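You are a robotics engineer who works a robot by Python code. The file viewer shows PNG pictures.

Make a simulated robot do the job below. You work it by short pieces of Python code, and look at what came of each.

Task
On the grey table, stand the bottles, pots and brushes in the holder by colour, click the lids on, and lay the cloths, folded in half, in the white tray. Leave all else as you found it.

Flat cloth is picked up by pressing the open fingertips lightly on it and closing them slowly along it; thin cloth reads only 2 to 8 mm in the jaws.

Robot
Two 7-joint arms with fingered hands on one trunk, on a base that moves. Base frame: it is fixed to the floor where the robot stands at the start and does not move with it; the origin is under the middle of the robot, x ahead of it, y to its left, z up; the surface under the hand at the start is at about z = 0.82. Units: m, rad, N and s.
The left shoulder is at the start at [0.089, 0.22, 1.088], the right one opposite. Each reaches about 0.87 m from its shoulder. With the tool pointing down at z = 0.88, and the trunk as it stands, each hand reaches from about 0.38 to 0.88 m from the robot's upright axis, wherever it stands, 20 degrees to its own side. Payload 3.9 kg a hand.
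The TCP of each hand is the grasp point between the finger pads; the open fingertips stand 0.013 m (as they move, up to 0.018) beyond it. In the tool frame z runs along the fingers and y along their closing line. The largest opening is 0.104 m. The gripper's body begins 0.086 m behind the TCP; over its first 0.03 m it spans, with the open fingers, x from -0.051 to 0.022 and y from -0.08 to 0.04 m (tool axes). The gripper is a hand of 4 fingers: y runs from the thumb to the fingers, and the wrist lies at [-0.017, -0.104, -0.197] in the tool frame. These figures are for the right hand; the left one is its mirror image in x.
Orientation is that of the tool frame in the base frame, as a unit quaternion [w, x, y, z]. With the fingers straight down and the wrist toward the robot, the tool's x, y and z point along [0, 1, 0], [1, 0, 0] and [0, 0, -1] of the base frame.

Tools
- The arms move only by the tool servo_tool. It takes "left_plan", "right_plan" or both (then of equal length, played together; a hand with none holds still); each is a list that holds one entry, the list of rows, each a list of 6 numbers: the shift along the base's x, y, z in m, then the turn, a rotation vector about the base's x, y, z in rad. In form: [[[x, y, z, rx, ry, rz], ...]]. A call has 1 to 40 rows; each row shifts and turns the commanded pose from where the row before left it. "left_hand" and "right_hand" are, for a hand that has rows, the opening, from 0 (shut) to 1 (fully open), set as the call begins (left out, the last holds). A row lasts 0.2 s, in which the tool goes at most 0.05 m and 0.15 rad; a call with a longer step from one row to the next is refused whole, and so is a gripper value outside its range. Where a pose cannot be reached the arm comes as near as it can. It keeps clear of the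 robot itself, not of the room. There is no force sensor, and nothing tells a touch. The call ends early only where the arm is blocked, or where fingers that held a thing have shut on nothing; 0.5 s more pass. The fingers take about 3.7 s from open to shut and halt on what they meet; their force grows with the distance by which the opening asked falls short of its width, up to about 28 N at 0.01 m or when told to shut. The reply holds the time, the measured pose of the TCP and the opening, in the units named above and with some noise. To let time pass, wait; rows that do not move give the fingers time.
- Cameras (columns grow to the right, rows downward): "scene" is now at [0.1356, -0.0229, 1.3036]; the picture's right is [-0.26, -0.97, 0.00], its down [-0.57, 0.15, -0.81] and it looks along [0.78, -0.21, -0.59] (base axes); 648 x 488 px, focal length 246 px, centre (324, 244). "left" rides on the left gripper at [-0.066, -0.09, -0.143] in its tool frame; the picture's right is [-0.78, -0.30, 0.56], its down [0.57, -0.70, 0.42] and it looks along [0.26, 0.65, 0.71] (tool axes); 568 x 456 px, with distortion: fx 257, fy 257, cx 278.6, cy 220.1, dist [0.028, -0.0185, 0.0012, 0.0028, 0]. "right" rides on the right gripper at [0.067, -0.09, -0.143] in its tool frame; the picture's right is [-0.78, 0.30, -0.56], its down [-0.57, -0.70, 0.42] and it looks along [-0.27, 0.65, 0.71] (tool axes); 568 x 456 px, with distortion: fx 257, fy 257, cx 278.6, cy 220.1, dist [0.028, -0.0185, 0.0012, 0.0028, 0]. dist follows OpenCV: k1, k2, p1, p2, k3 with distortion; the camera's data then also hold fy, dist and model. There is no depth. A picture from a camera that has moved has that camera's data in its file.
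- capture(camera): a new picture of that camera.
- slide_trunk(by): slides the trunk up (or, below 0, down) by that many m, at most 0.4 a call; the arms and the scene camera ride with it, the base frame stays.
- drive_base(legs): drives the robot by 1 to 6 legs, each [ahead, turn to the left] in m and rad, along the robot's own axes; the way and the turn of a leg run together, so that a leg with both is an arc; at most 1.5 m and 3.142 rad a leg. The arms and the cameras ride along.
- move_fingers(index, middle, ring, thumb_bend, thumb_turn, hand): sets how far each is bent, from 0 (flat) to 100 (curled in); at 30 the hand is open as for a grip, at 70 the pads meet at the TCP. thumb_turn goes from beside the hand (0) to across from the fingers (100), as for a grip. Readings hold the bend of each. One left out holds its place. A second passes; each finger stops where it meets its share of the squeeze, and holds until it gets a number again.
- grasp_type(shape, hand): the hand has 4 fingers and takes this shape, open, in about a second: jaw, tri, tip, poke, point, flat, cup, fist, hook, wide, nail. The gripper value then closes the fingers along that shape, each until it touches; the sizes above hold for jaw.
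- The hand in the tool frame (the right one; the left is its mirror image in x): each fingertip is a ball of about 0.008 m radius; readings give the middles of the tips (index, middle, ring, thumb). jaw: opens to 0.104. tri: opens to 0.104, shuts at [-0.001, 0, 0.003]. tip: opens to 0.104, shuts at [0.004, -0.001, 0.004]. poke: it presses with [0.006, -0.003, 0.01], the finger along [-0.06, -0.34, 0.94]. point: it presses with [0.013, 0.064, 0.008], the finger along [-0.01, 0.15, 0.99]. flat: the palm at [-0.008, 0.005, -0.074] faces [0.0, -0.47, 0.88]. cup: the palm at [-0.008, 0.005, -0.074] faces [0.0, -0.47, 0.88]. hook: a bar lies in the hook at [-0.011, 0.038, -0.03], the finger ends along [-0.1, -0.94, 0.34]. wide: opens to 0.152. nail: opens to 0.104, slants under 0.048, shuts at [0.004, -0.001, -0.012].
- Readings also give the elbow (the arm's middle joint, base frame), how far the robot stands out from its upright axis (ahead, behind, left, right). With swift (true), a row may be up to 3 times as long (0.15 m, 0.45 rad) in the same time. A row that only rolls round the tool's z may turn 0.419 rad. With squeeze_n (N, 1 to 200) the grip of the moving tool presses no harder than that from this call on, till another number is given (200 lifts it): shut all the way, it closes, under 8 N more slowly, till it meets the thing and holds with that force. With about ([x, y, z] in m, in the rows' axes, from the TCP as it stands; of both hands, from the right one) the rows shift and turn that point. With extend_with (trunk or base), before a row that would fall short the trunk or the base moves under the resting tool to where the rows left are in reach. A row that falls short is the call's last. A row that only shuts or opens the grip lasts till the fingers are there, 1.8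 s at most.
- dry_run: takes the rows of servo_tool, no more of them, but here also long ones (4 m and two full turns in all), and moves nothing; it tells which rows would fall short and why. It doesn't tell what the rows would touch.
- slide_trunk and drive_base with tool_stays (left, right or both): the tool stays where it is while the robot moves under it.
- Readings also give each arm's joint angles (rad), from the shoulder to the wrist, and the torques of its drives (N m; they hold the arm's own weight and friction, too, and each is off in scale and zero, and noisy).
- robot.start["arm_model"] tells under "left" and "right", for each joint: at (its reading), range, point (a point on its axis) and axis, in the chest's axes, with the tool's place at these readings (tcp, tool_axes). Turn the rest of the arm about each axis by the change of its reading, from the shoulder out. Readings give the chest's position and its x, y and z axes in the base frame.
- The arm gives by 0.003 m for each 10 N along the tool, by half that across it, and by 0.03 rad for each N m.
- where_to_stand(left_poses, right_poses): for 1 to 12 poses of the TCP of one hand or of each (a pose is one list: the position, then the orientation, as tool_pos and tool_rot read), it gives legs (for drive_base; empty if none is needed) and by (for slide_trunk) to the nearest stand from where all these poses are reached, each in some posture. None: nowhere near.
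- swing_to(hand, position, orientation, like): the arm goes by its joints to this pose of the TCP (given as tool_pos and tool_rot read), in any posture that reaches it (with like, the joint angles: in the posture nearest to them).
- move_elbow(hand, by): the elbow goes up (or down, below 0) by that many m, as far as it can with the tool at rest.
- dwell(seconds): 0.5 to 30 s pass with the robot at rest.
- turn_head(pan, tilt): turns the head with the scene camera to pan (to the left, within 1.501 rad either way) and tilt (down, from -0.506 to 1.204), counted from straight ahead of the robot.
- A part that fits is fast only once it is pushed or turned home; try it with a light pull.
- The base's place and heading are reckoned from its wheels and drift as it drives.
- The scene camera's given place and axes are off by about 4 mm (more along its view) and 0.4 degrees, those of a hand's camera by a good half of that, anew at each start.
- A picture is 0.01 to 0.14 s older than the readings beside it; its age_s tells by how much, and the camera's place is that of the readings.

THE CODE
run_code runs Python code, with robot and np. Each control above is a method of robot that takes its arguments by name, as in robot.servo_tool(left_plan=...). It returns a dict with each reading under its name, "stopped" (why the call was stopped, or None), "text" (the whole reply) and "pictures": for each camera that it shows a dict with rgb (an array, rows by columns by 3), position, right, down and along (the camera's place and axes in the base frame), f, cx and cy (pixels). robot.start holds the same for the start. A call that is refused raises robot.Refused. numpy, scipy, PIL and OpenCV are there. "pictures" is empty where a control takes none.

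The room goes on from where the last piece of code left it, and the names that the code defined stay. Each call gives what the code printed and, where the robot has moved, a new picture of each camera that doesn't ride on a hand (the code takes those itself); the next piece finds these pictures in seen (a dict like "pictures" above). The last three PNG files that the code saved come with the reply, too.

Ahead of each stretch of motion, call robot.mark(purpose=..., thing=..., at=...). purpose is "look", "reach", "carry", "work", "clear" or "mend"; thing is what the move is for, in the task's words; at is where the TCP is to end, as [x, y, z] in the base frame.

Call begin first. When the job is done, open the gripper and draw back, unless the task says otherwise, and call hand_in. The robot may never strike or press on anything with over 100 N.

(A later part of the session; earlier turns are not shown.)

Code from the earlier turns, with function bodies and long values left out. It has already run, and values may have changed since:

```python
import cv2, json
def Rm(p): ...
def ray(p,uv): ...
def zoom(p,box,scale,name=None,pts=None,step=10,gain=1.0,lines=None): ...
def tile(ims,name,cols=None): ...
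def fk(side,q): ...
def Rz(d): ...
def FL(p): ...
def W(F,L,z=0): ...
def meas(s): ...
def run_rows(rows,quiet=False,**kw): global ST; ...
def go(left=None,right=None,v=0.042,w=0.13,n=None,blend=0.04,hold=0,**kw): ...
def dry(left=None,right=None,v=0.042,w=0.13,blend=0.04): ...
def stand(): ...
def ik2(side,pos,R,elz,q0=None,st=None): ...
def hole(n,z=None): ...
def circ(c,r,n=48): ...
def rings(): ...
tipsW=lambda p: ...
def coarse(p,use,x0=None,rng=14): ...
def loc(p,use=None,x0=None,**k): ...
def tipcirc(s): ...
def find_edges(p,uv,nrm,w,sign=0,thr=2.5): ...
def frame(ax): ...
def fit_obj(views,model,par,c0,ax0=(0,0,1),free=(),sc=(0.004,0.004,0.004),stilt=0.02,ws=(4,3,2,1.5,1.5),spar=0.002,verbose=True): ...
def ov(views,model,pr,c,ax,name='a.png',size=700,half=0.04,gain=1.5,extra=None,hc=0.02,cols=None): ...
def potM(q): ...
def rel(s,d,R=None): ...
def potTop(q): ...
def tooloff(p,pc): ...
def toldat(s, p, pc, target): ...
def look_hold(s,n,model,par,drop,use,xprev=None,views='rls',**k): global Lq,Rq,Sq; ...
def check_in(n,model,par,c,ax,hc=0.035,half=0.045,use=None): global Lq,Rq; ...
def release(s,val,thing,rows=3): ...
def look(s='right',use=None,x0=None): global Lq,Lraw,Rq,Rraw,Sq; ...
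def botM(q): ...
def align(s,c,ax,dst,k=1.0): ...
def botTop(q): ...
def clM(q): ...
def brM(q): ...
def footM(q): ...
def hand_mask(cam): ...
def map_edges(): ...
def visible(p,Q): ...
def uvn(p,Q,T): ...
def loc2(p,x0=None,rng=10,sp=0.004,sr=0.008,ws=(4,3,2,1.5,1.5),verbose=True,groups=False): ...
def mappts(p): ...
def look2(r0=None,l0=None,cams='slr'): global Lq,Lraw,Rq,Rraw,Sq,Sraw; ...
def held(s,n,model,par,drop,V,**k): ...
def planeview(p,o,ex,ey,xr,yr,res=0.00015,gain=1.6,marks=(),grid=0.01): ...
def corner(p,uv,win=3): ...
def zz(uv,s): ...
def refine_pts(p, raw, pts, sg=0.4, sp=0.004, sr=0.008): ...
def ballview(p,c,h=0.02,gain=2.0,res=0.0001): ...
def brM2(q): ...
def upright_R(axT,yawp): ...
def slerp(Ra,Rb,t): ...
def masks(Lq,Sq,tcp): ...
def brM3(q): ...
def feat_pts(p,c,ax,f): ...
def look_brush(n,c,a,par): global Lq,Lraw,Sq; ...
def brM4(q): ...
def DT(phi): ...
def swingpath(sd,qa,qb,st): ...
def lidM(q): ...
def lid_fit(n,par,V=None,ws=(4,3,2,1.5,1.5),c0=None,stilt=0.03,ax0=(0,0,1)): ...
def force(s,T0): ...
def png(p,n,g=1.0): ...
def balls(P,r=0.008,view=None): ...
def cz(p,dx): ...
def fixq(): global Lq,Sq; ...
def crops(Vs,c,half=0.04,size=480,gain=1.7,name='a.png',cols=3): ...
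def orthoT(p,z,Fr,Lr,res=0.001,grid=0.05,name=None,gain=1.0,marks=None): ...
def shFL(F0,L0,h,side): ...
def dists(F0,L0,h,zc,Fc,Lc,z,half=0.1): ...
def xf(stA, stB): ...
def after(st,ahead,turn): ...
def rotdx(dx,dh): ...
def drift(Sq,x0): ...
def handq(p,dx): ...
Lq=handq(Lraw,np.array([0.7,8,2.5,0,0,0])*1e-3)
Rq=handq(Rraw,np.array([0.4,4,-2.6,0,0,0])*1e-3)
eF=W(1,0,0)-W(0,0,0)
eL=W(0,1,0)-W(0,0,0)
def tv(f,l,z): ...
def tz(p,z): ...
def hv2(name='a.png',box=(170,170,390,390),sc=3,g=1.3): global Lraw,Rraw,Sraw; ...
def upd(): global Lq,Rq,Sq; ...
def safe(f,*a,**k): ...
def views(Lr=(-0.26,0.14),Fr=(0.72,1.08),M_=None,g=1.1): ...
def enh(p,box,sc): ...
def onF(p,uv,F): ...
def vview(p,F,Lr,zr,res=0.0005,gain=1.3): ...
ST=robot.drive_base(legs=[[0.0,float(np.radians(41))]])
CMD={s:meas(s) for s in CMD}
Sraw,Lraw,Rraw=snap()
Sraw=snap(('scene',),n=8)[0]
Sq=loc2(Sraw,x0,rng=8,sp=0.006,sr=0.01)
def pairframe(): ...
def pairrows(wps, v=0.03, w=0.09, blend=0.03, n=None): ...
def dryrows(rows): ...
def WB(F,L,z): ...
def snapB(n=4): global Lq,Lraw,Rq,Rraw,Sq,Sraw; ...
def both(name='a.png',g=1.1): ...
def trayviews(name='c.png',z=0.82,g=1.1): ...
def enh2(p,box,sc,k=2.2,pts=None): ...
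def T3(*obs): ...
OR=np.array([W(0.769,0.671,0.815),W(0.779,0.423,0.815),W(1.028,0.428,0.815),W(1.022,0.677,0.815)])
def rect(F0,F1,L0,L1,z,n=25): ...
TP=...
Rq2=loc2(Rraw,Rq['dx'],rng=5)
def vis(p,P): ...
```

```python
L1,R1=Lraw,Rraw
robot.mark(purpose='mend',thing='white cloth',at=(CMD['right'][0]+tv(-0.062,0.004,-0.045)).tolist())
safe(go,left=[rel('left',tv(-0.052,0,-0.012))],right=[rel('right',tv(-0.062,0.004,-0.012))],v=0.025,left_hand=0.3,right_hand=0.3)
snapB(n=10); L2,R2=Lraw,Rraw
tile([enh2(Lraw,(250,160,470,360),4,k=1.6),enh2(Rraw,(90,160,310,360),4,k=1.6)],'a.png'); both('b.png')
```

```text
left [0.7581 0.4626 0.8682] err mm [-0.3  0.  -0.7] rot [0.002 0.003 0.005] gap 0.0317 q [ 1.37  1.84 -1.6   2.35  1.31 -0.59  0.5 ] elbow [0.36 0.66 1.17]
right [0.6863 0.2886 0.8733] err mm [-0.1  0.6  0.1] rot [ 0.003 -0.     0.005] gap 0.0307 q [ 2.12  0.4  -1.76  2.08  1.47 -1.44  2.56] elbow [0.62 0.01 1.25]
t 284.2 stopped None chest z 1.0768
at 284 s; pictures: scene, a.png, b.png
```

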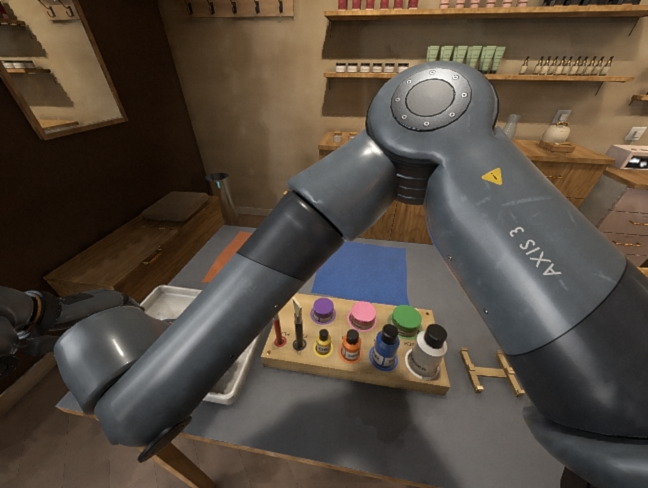

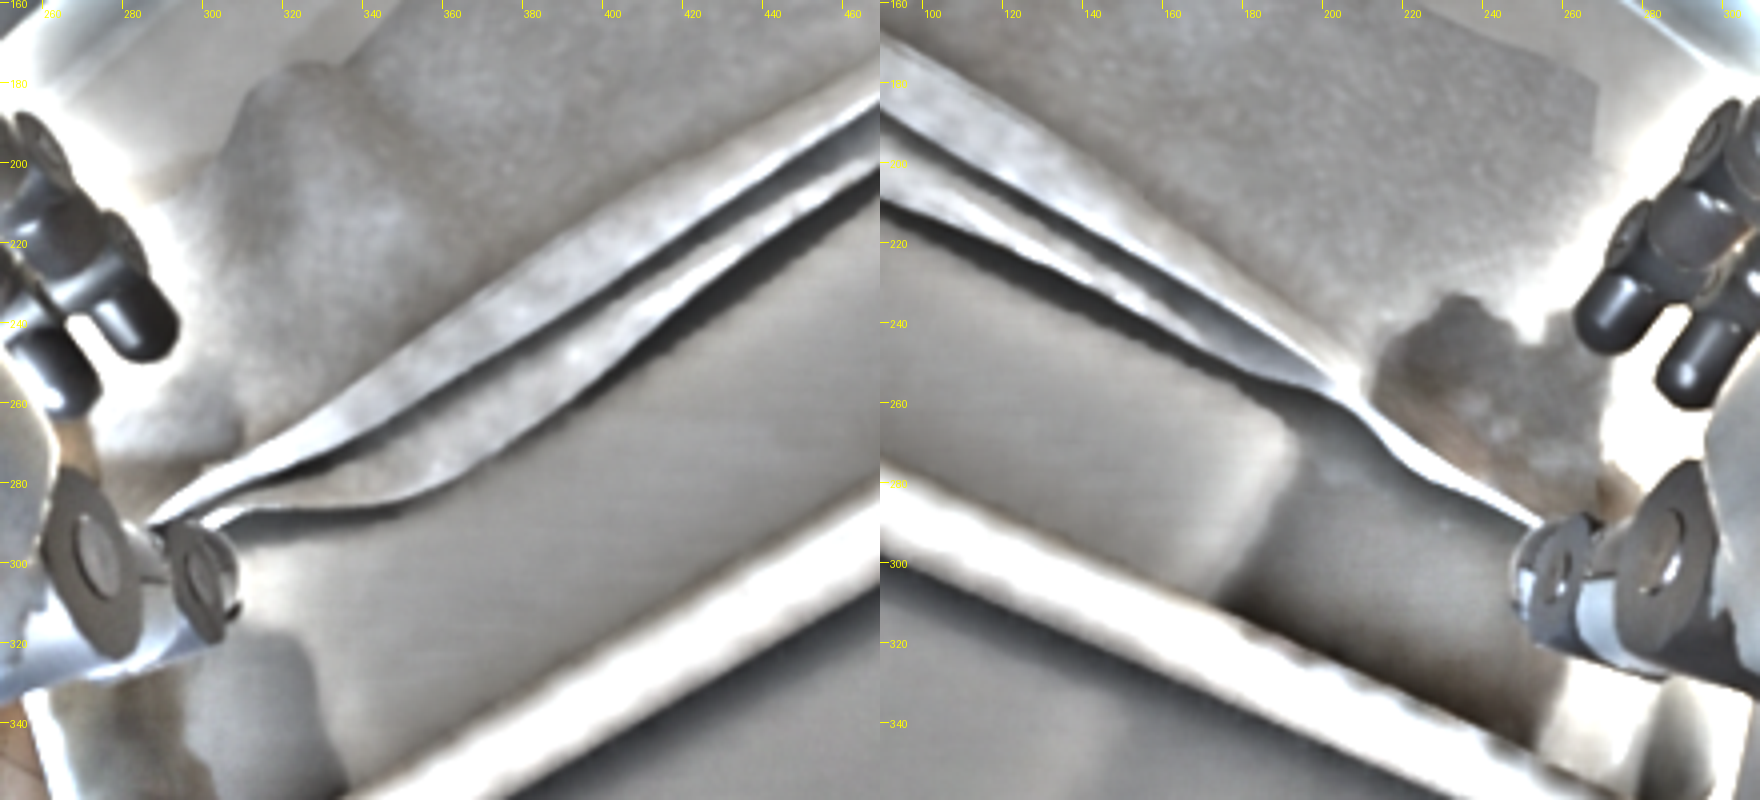

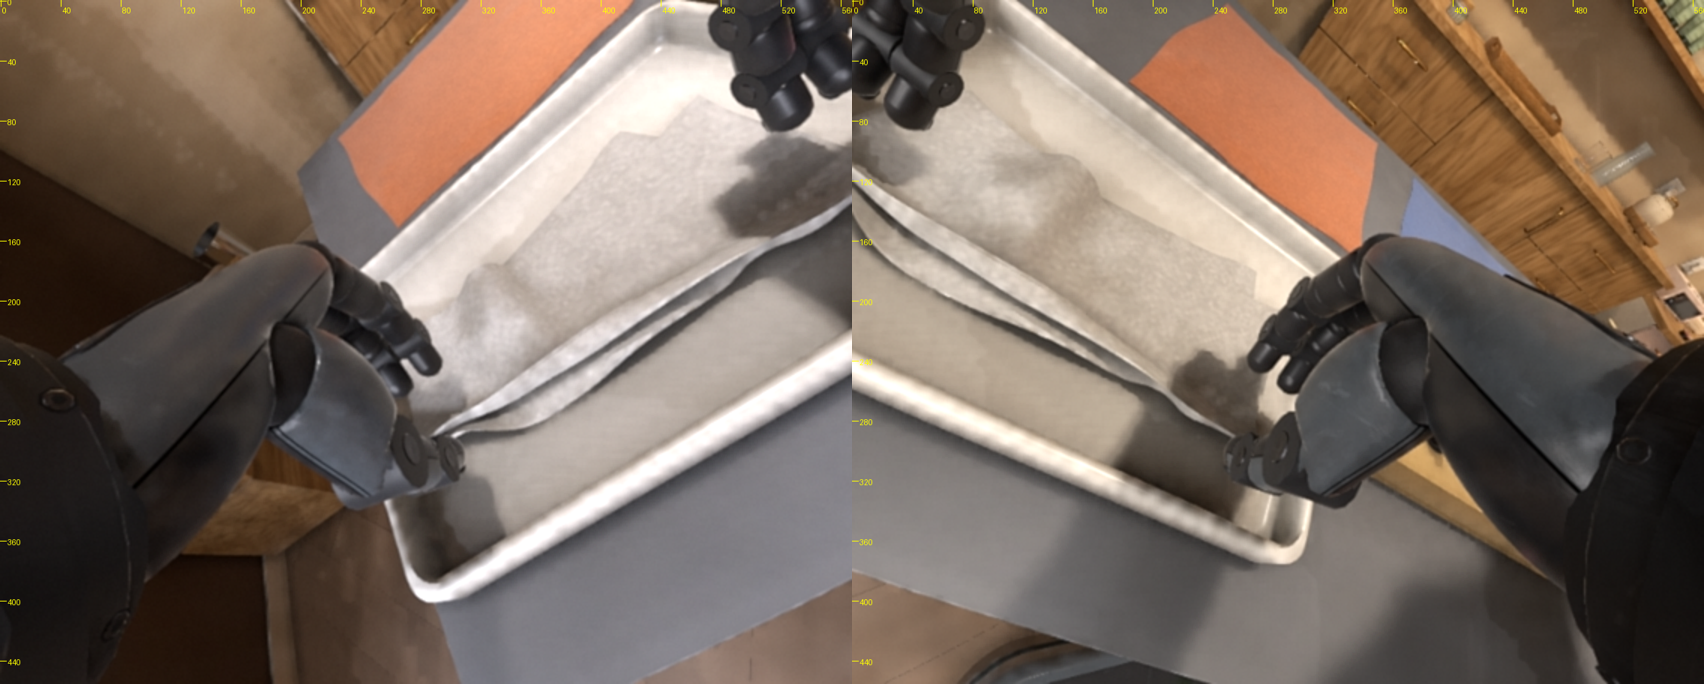

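```python
def curve3(p1,c1,p2,c2):
    c1=np.array(c1,float)-0.5; c2=np.array(c2,float)-0.5
    t=np.linspace(0,len(c2)-1,400); d2=np.stack([np.interp(t,np.arange(len(c2)),c2[:,k]) for k in (0,1)],1); out=[]
    for u in c1:
        r=np.array([T3((p1,u),(p2,v)) for v in d2[::2]]); A=[]
        d=ray(p1,u); n=np.cross(d,np.array(p2['position'])-p1['position']); e=np.array([abs(ray(p2,v)@n) for v in d2]); j=e.argmin()
        if 0<j<399: out.append(T3((p1,u),(p2,d2[j])))
    return np.array(out)
print('left top ridge\n',curve3(L1,[(325,358.5),(337.5,352),(352,348),(367.5,344.5),(405,328.7),(455,308.7)],L2,[(291,290),(310,280.7),(332.5,273),(362.5,256),(400,233.7),(437.5,207.5),(470,185)]))
print('left near ridge\n',curve3(L1,[(330,368),(340,362),(352.5,358.7),(380,360.5),(405,357.5),(430,346),(455,332.5)],L2,[(303.7,292),(315,287.5),(335,287),(352.5,284.5),(375,272.5),(400,253.7),(437.5,221),(470,202.5)]))
print('right ridge\n',curve3(R1,[(220,383),(205,378),(190,373),(177.5,368.7),(165,358.7),(158.7,353),(132.5,338.7),(100,323)],R2,[(252.5,292),(225,279.5),(212.5,266),(203.7,257.5),(170,236),(132.5,213.7),(90,188.7)]))
print('bottom corner, right cam',T3((R1,(241.5,225.5)),(R2,(268,179.5))),' left cam',T3((L1,(459,119.5)),(L2,(412,87.5))))
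print('orange corner, right cam',T3((R1,corner(R1,(151,81))),(R2,corner(R2,(186,53)))),'left cam',T3((L1,corner(L1,(285,177))),(L2,corner(L2,(265,151)))))
for s,p in (('left',L2),('right',R2)): print(s,'TCP told',FL(meas(s)[0]).round(4),meas(s)[0][2],'in own camera',FL(meas(s)[0]+tooloff(p,p)).round(4),(meas(s)[0]+tooloff(p,p))[2].round(4))
```

```text
left top ridge
 [[5.664e-01 6.942e-01 8.316e-01 0.000e+00]
 [5.633e-01 6.828e-01 8.340e-01 1.000e-04]
 [5.606e-01 6.723e-01 8.331e-01 0.000e+00]
 [5.580e-01 6.463e-01 8.298e-01 0.000e+00]
 [5.528e-01 6.151e-01 8.356e-01 1.000e-04]]
left near ridge
 [[5.581e-01 6.865e-01 8.322e-01 0.000e+00]
 [5.494e-01 6.705e-01 8.332e-01 0.000e+00]
 [5.453e-01 6.572e-01 8.262e-01 0.000e+00]
 [5.444e-01 6.404e-01 8.241e-01 1.000e-04]
 [5.438e-01 6.238e-01 8.277e-01 0.000e+00]]
right ridge
 [[5.484e-01 5.002e-01 8.357e-01 0.000e+00]
 [5.480e-01 5.108e-01 8.349e-01 0.000e+00]
 [5.478e-01 5.193e-01 8.341e-01 0.000e+00]
 [5.502e-01 5.296e-01 8.354e-01 0.000e+00]
 [5.517e-01 5.349e-01 8.362e-01 0.000e+00]
 [5.530e-01 5.533e-01 8.399e-01 1.000e-04]
 [5.541e-01 5.735e-01 8.406e-01 0.000e+00]]
bottom corner, right cam [6.725e-01 5.187e-01 8.300e-01 5.000e-04]  left cam [0.6665 0.5134 0.8267 0.    ]
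orange corner, right cam [7.633e-01 6.658e-01 8.309e-01 2.000e-04] left cam [7.645e-01 6.619e-01 8.170e-01 3.000e-04]
left TCP told [0.5619 0.6878] 0.8682 in own camera [0.5649 0.6881] 0.864
right TCP told [0.5518 0.4998] 0.8733 in own camera [0.5543 0.4995] 0.8711
at 284 s; pictures: none, as the robot has not moved
```

```python
tl=W(0.565,0.668,0.8325); tr=W(0.5565,0.503,0.837)
robot.mark(purpose='mend',thing='white cloth',at=tr.tolist())
pl=[(tl+[0,0,0.026],DT(-11)),(tl,DT(-11))]; pr_=[(tr+[0,0,0.026],DT(5)),(tr,DT(5))]
dry(left=pl,right=pr_,v=0.012,w=0.06)
T0s={s:np.array(ST[s+'_joint torques']) for s in CMD}
safe(go,left=pl,right=pr_,v=0.009,w=0.06,blend=0.008)
def state():
    for s in CMD: print(s,force(s,T0s[s]),ST[s+'_finger_gap'],ST[s+'_bend'],np.array(ST[s+'_fingertips'])[[0,1,3]].round(4).tolist())
state(); snapB(n=6)
tile([enh2(Lraw,(220,160,440,360),4,k=1.6),enh2(Rraw,(120,160,340,360),4,k=1.6)],'a.png')
```

```text
6 rows: every row is in reach
left fingertips at the last pose, as now bent (base frame): [[0.77, 0.424, 0.829], [0.78, 0.441, 0.829], [0.763, 0.473, 0.887], [0.733, 0.456, 0.83]]
right fingertips at the last pose, as now bent (base frame): [[0.716, 0.294, 0.833], [0.711, 0.274, 0.833], [0.677, 0.264, 0.891], [0.668, 0.297, 0.834]]
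left [0.755  0.4431 0.8357] err mm [0.5 0.2 3.2] rot [-0.004 -0.009  0.002] gap 0.0323 q [ 1.31  1.77 -1.62  2.33  1.28 -0.51  0.4 ] elbow [0.38 0.66 1.16]
right [0.6922 0.2908 0.8398] err mm [0.4 0.7 2.8] rot [-0.001 -0.006 -0.   ] gap 0.031 q [ 2.06  0.38 -1.84  2.1   1.3  -1.35  2.5 ] elbow [0.63 0.01 1.23]
t 286.0 stopped None chest z 1.0769
left [-7.5  0.9 -1.4] 0.0323 [58.0, 58.0, 95.0, 57.0, 100.0] [[-0.009, 0.0229, 0.0042], [0.0117, 0.0234, 0.0041], [-0.0006, -0.0249, 0.0035]]
right [-2.1  0.7 -6.8] 0.031 [58.0, 59.0, 95.0, 58.0, 100.0] [[0.0094, 0.0222, 0.0035], [-0.0108, 0.0222, 0.0037], [0.0004, -0.0251, 0.0026]]
at 286 s; pictures: scene, a.png
```

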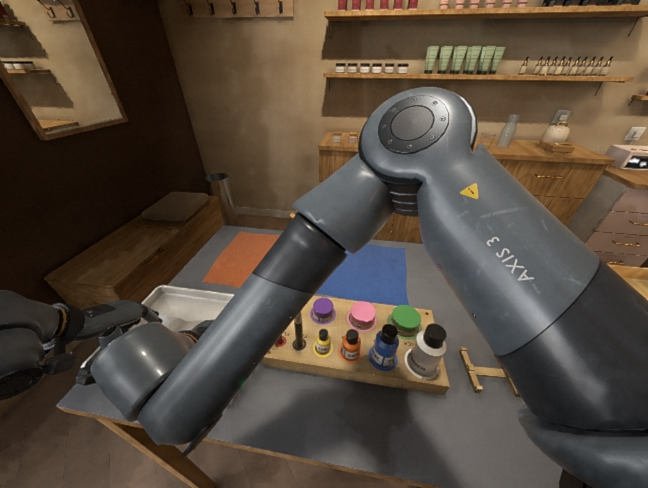

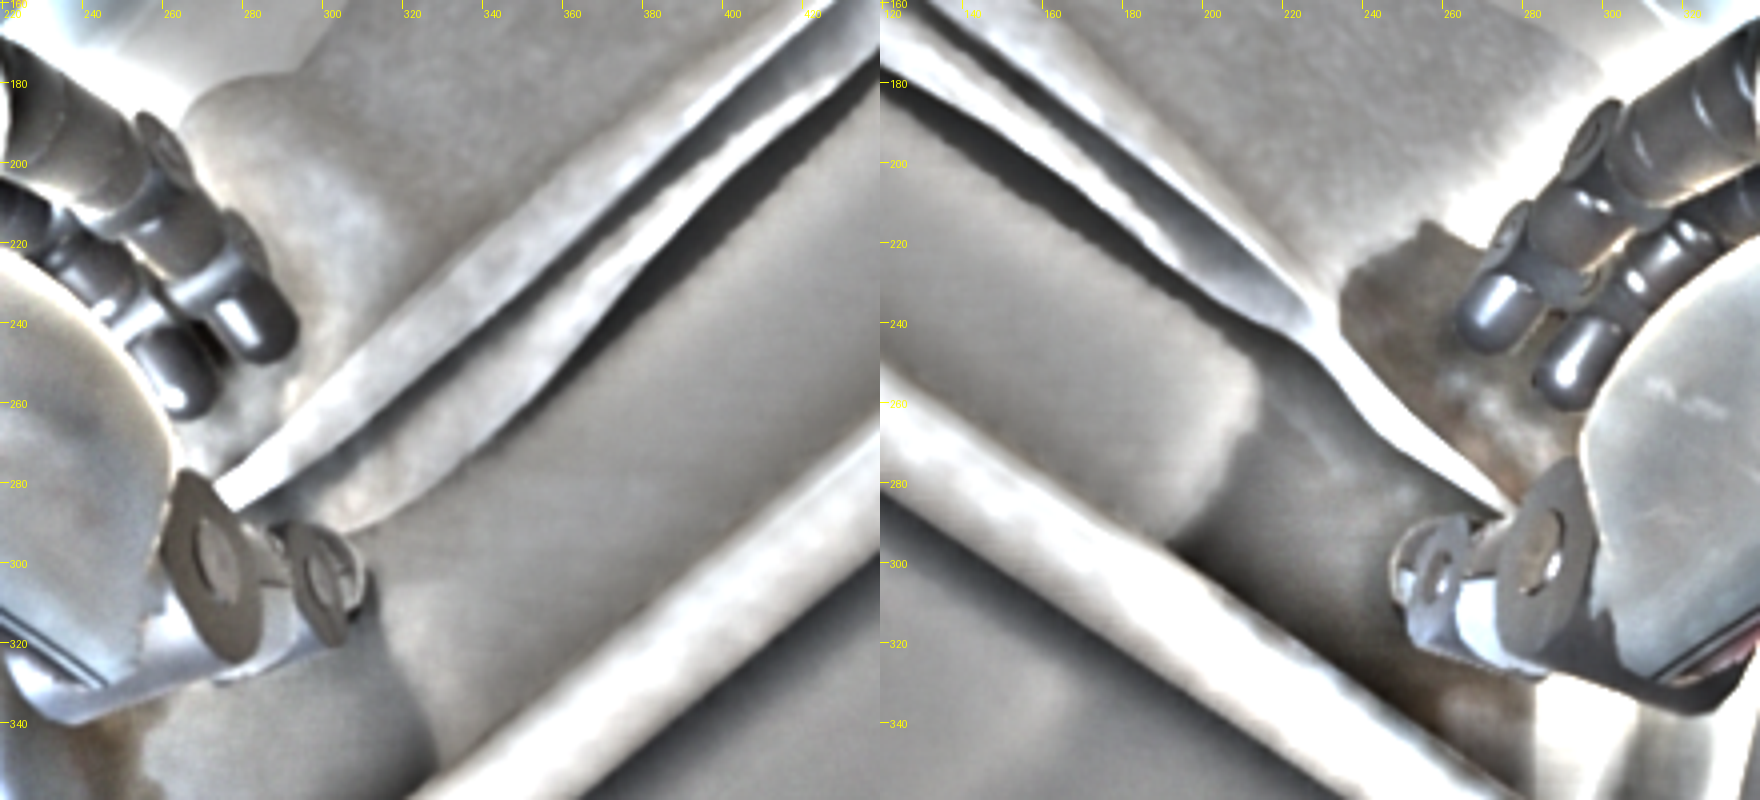

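```python
robot.mark(purpose='mend',thing='white cloth',at=CMD['right'][0].tolist())
safe(run_rows,{s:np.r_[[[0,0,0.0016,0,0,0]],np.zeros((6,6))] for s in CMD},left_hand=0.015,right_hand=0.015,squeeze_n=8)
state(); snapB(n=6)
tile([enh2(Lraw,(220,160,440,360),4,k=1.6),enh2(Rraw,(120,160,340,360),4,k=1.6)],'a.png')
```

```text
left [0.7546 0.443  0.8373] err mm [0.1 0.1 3.2] rot [-0.002 -0.004  0.002] gap 0.0 q [ 1.32  1.77 -1.62  2.33  1.3  -0.52  0.39] elbow [0.38 0.66 1.16]
right [0.6914 0.2911 0.8401] err mm [-0.4  1.   1.5] rot [-0.    -0.003 -0.   ] gap 0.0 q [ 2.06  0.38 -1.84  2.1   1.31 -1.35  2.5 ] elbow [0.63 0.01 1.23]
t 288.0 stopped None chest z 1.0767
left [-3.2  1.8 -2.9] 0.0 [70.0, 71.0, 95.0, 70.0, 100.0] [[-0.0077, 0.0047, 0.0053], [0.0114, 0.0029, 0.0048], [0.001, -0.0123, 0.0042]]
right [-1.2 -0.6 -3. ] 0.0 [68.0, 71.0, 96.0, 70.0, 100.0] [[0.0076, 0.0046, 0.0052], [-0.0105, 0.0036, 0.0034], [-0.0011, -0.0107, 0.0044]]
at 288 s; pictures: scene, a.png
```

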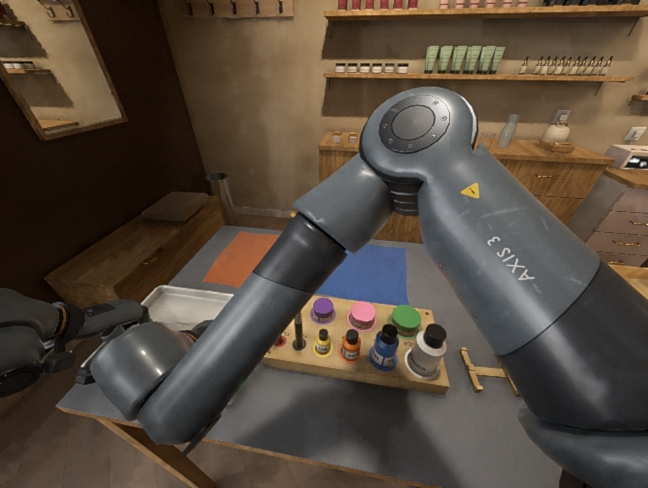

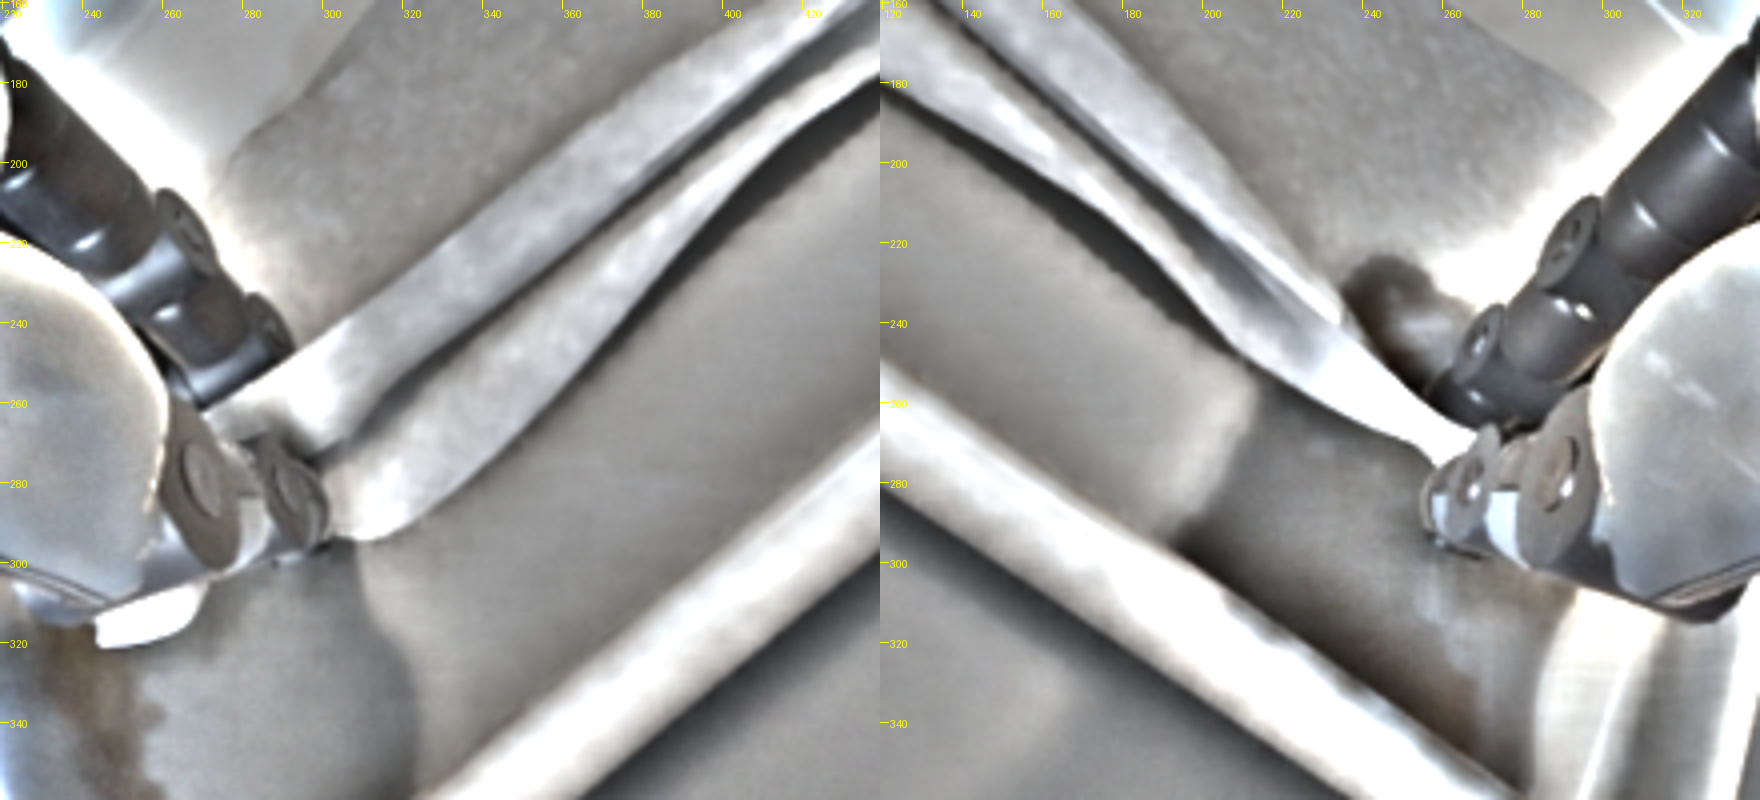

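```python
m,y0=pairframe(); print(FL(m),m[2],y0)
robot.mark(purpose='mend',thing='white cloth',at=(CMD['right'][0]+tv(0.13,0,0.15)).tolist())
safe(run_rows,pairrows([(m+tv(0,0,0.02),y0),(m+tv(0.05,0,0.09),y0),(m+tv(0.13,0,0.15),y0)],v=0.017,blend=0.015))
state(); snapB(n=6); both()
zoom(Sraw,(60,170,330,420),4,name='b.png',gain=1.3,step=20)
```

```text
[0.56075 0.5855 ] 0.83635 -2.948993915689793
left [0.8776 0.4004 0.9843] err mm [0.5 0.6 0.2] rot [0.004 0.    0.002] gap 0.0 q [ 1.63  1.42 -1.45  1.89  1.72 -0.89  0.23] elbow [0.48 0.62 1.18]
right [0.8148 0.248  0.9888] err mm [0.4 1.  0.2] rot [-0.003  0.    -0.   ] gap 0.0 q [ 2.14  0.7  -1.74  1.91  1.48 -1.36  1.97] elbow [ 0.62 -0.07  1.27]
t 291.6 stopped None chest z 1.076
left [-0.5  1.   7.4] 0.0 [70.0, 71.0, 100.0, 70.0, 100.0] [[-0.0067, 0.0047, 0.0035], [0.0114, 0.0029, 0.0048], [0.0009, -0.0095, 0.0037]]
right [0.5 2.6 3.2] 0.0 [69.0, 71.0, 100.0, 70.0, 100.0] [[0.0072, 0.0025, 0.0041], [-0.0111, 0.0045, 0.0051], [-0.0011, -0.0107, 0.0044]]
at 292 s; pictures: scene, a.png, b.png
```

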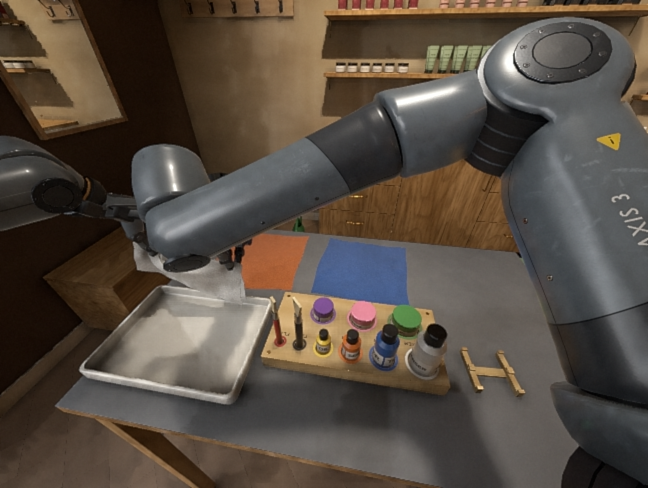

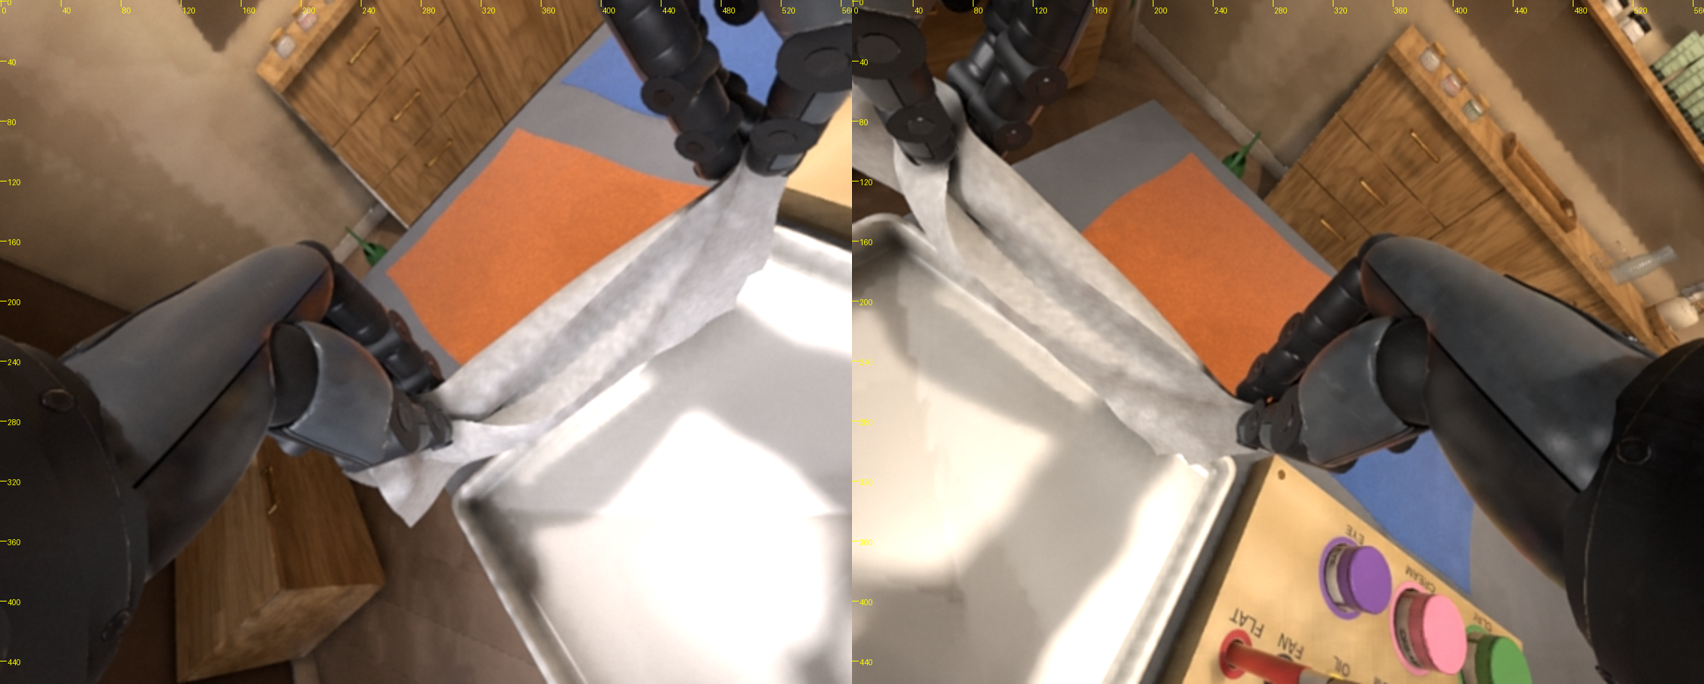

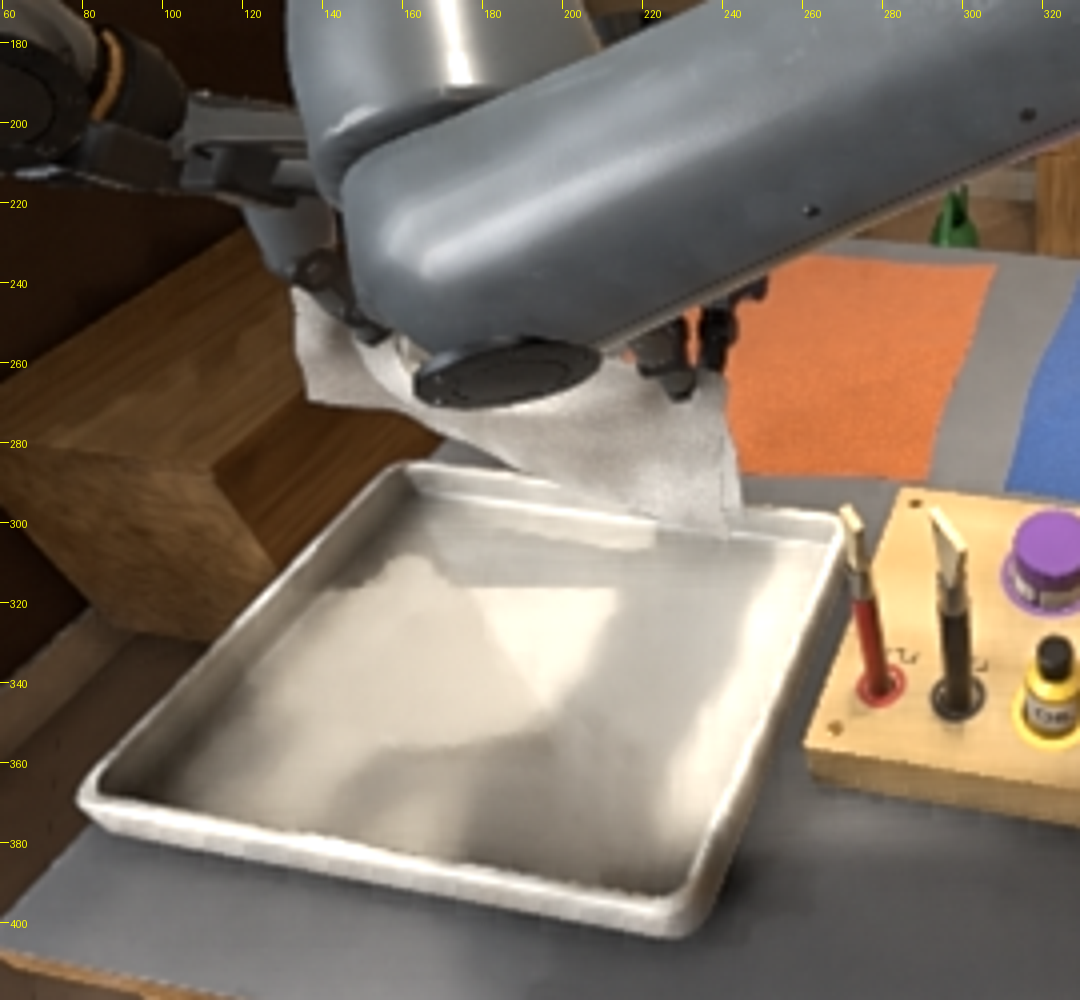

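```python
snapB(n=10)
tile([enh2(Rraw,(0,20,170,240),4,k=1.3),enh2(Lraw,(220,220,400,370),5,k=1.3)],'a.png')
zoom(Sraw,(115,225,215,305),10,name='b.png',gain=1.3,step=10)
```

```text
at 292 s; pictures: a.png, b.png
```

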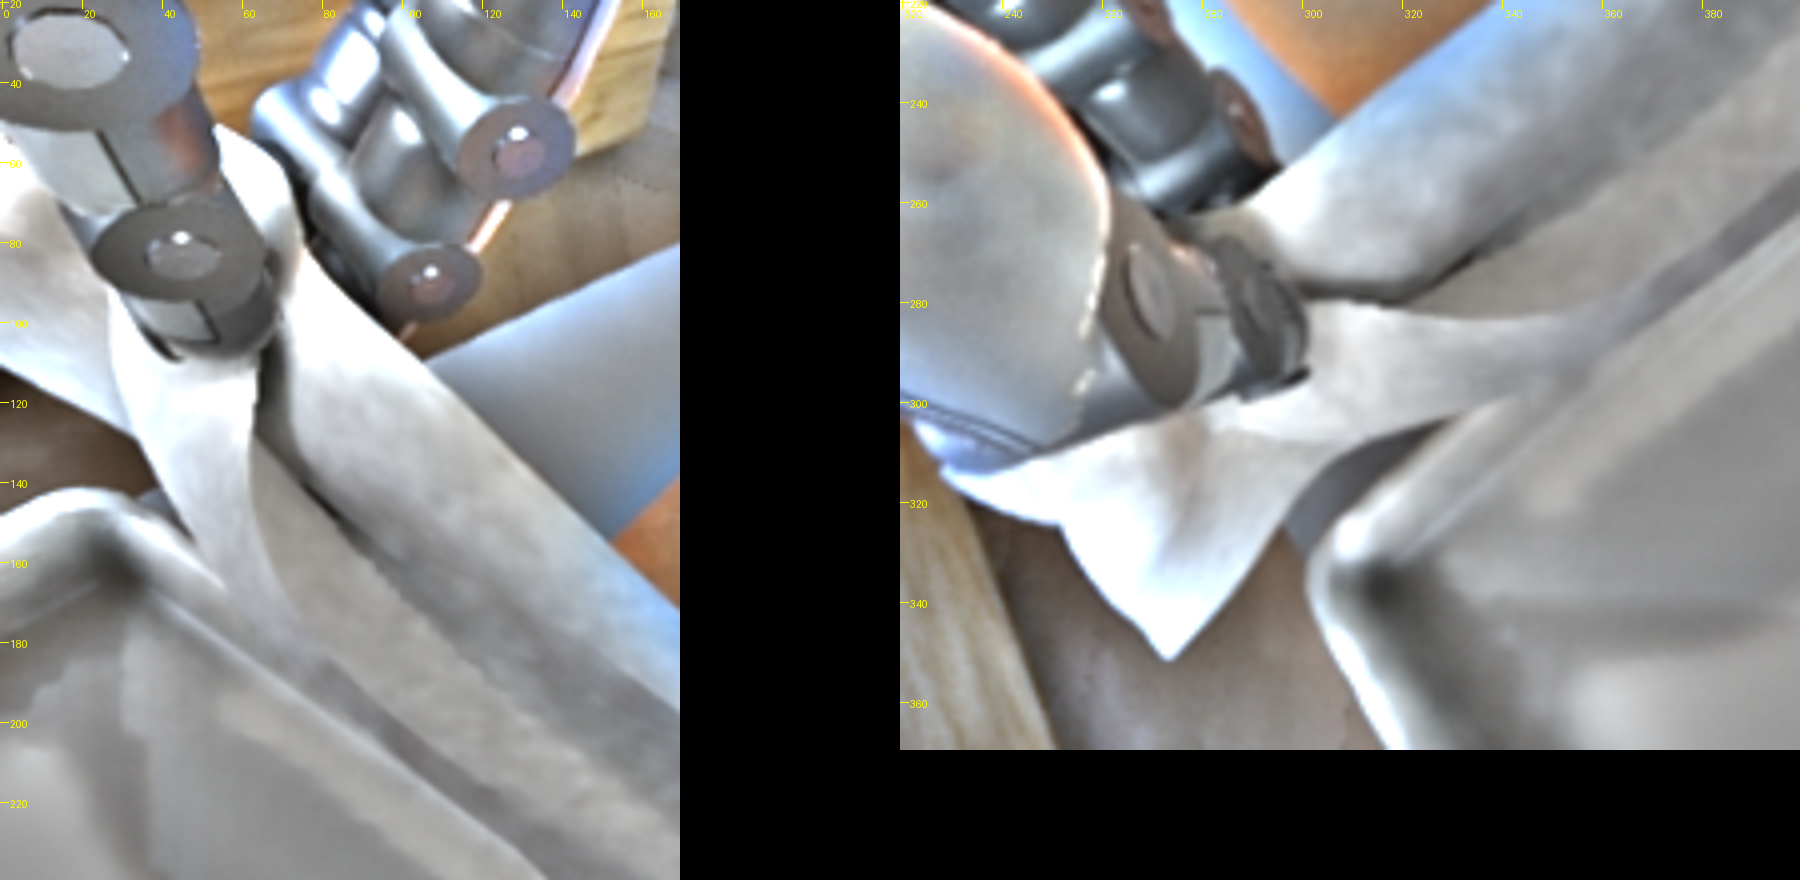

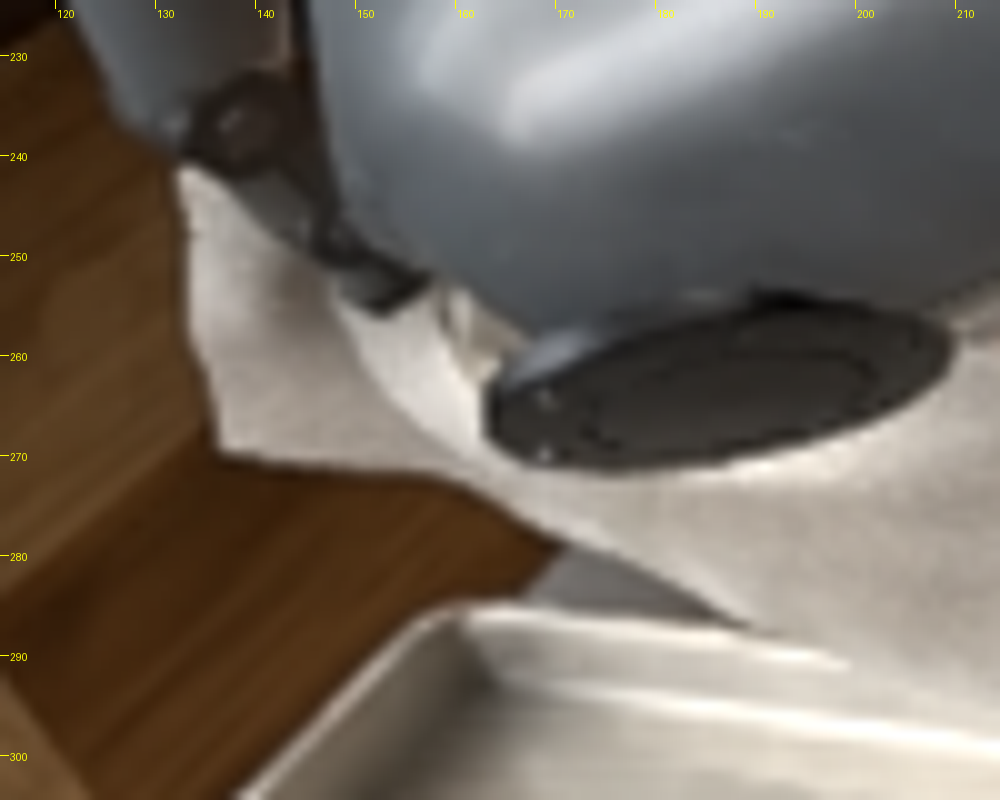

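```python
np.set_printoptions(suppress=True)
print('TCP',FL(meas('left')[0]+tooloff(Lraw,Lq)).round(4),meas('left')[0][2])
print('top end',T3((Lq,(228,314)),(Sq,(132,241))))
print('kink',T3((Lq,(252,324.5)),(Sq,(133,258))))
print('corner',T3((Lq,(273,351)),(Sq,(136,270))))
print('R bottom corner',T3((Lq,(490,200)),(Rq,(203,302))),T3((Rq,(203,302)),(Sq,(222,303))),T3((Rq,(234,315)),(Sq,(243,303))))
tile([enh2(Rraw,(100,200,300,340),4,k=1.3),enh2(Lraw,(400,80,568,260),4,k=1.3)],'a.png')
zoom(Sraw,(170,240,260,320),10,name='b.png',gain=1.1,step=10)
```

```text
TCP [0.7006 0.6772] 0.9843
top end [0.6954 0.7234 0.9956 0.0019]
kink [0.6965 0.737  0.9525 0.0079]
corner [0.6908 0.7492 0.9146 0.0021]
R bottom corner [0.6815 0.5205 0.8788 0.001 ] [0.6661 0.5286 0.8893 0.0133] [0.6791 0.4918 0.8785 0.0107]
at 292 s; pictures: a.png, b.png
```

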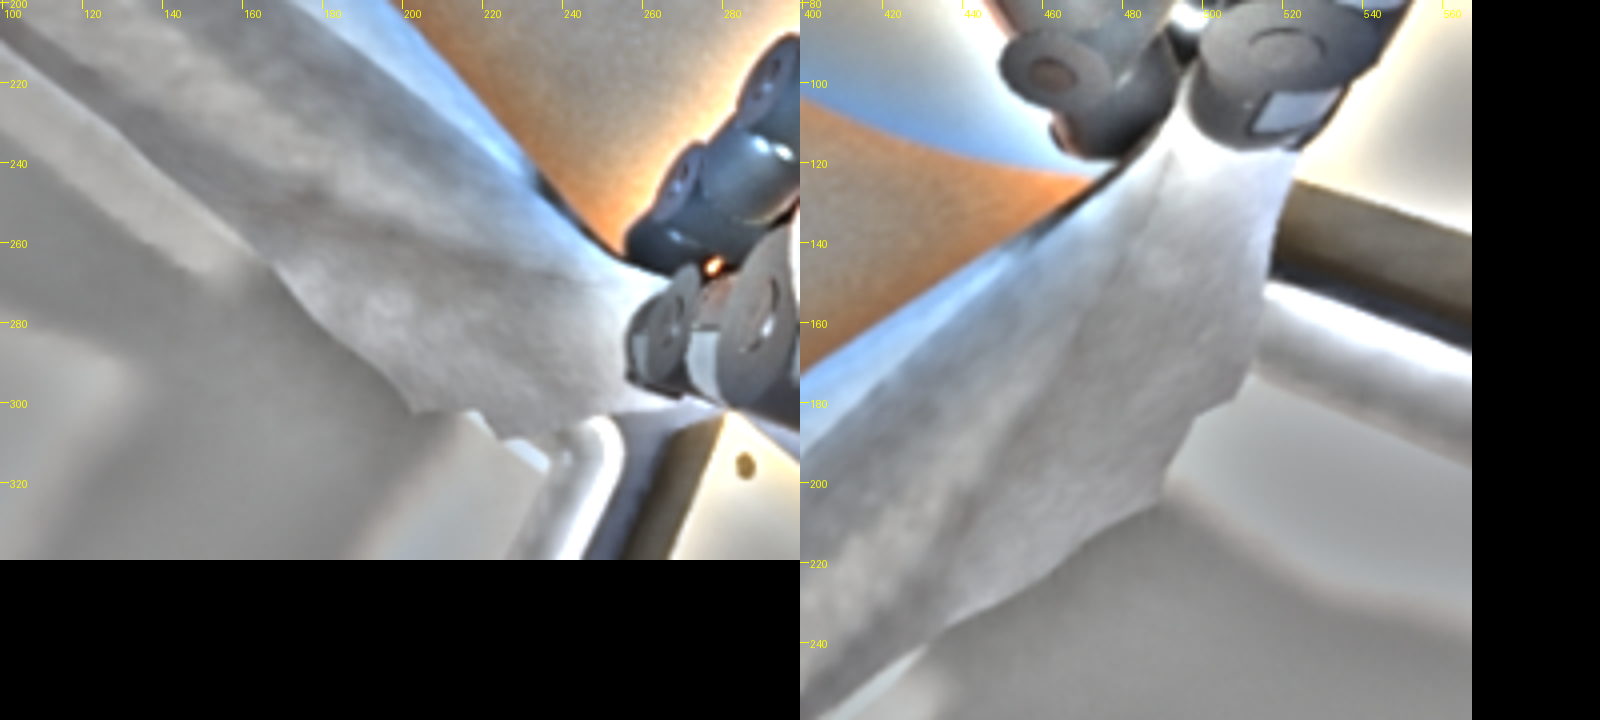

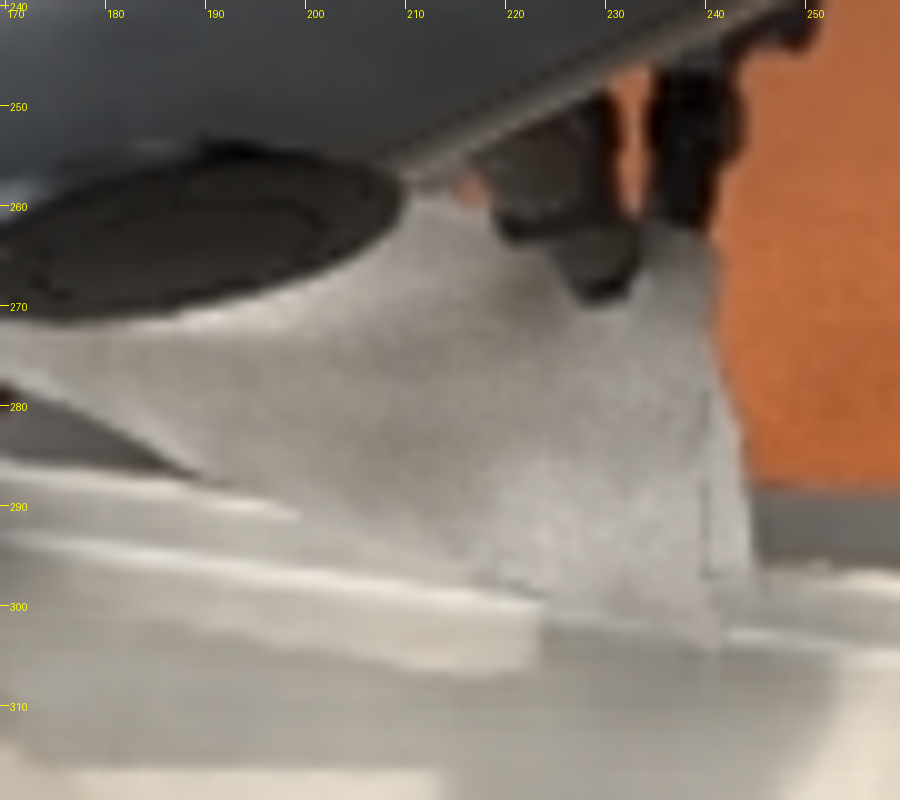

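```python
m,y0=pairframe(); print(FL(m),m[2],y0)
wpF=[(W(0.575,0.575,0.985),0),(W(0.533,0.575,0.965),0),(W(0.59,0.575,0.905),0),(W(0.65,0.575,0.86),0),(W(0.672,0.575,0.845),0)]
rowsF=pairrows(wpF,v=0.02,blend=0.015); dryrows(rowsF)
q2,e,mm,el=ik2('left',W(0.533,0.658,0.965),DT(-8),1.17,q0=np.array(ST['left_joint angles'])); print(q2.round(2),e,mm,FL(el),el[2])
q2,e,mm,el=ik2('right',W(0.533,0.493,0.965),DT(8),1.26,q0=np.array(ST['right_joint angles'])); print(q2.round(2),e,mm,FL(el),el[2])
```

```text
[0.69075 0.5855 ] 0.9863500000000001 -2.948993915689793
19 rows: every row is in reach
left fingertips at the last pose, as now bent (base frame): [[0.852, 0.39, 0.839], [0.86, 0.407, 0.838], [0.861, 0.427, 0.908], [0.844, 0.404, 0.839]]
right fingertips at the last pose, as now bent (base frame): [[0.802, 0.249, 0.844], [0.8, 0.231, 0.843], [0.788, 0.214, 0.913], [0.786, 0.244, 0.844]]
[ 2.31  2.02 -2.21  2.45  1.63 -0.87  0.28] 5.574952868857078e-11 0.06563009680866205 [0.08074678 0.72227357] 1.1700000606019156
[ 2.1   0.58 -1.52  2.19  1.49 -1.57  2.31] 3.73335323932758e-11 0.3191338905194834 [0.60166519 0.16861196] 1.2600000023906714
at 292 s; pictures: scene
```

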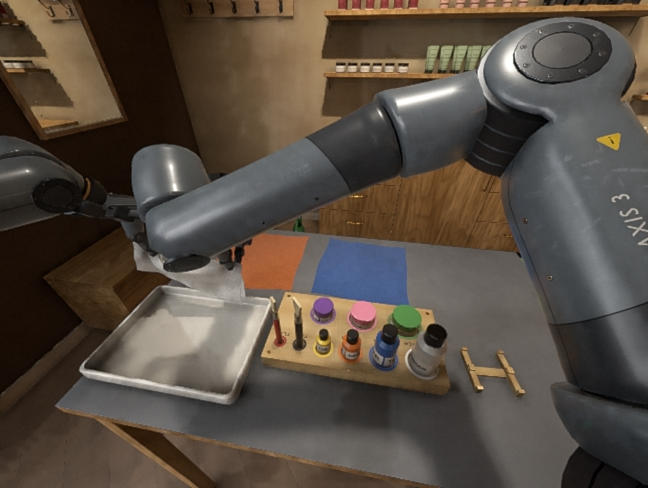

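```python
def armpts(side,q,st_=None):
    st_=st_ or stand(); B=Rz(st_[2]); o=np.array([st_[0],st_[1],st_[3]]); p,R,pts,axs=fk(side,q)
    w=p+R@[(-0.017 if side=='right' else 0.017),-0.104,-0.197]
    return pts@B.T+o,axs@B.T,B@w+o
q=np.array(ST['right_joint angles']); P,A,w=armpts('right',q)
print(FL(w),w[2]); print(np.c_[[FL(x) for x in P],P[:,2]].round(3)); print(np.c_[A@eF,A@eL,A[:,2]].round(2))
def ring(c,a,r): e1,e2,_=frame(a); return np.array([c+r*(np.cos(u)*e1+np.sin(u)*e2) for u in np.linspace(0,6.28,30)])
sg=-np.sign(A[5][2])
pts_=np.r_[[w+sg*A[5]*t for t in np.arange(-0.06,0.13,0.01)],[w+(P[3]-w)*t for t in np.linspace(0,1,30)],ring(w+sg*A[5]*0.085,A[5],0.03)]
zoom(Sq,(60,20,560,330),3,name='a.png',gain=1.3,step=20,pts=pts_)
```

```text
[0.58443433 0.4784947 ] 1.1862697030615175
[[0.333 0.122 1.076]
 [0.373 0.075 1.106]
 [0.443 0.085 1.158]
 [0.604 0.137 1.272]
 [0.599 0.246 1.243]
 [0.584 0.479 1.186]
 [0.617 0.481 1.142]]
[[ 0.39 -0.87  0.3 ]
 [ 0.6  -0.01 -0.8 ]
 [ 0.8   0.11  0.59]
 [-0.6   0.17  0.78]
 [-0.25  0.88 -0.39]
 [ 0.7   0.45  0.55]
 [ 0.6   0.05 -0.8 ]]
at 292 s; pictures: a.png
```

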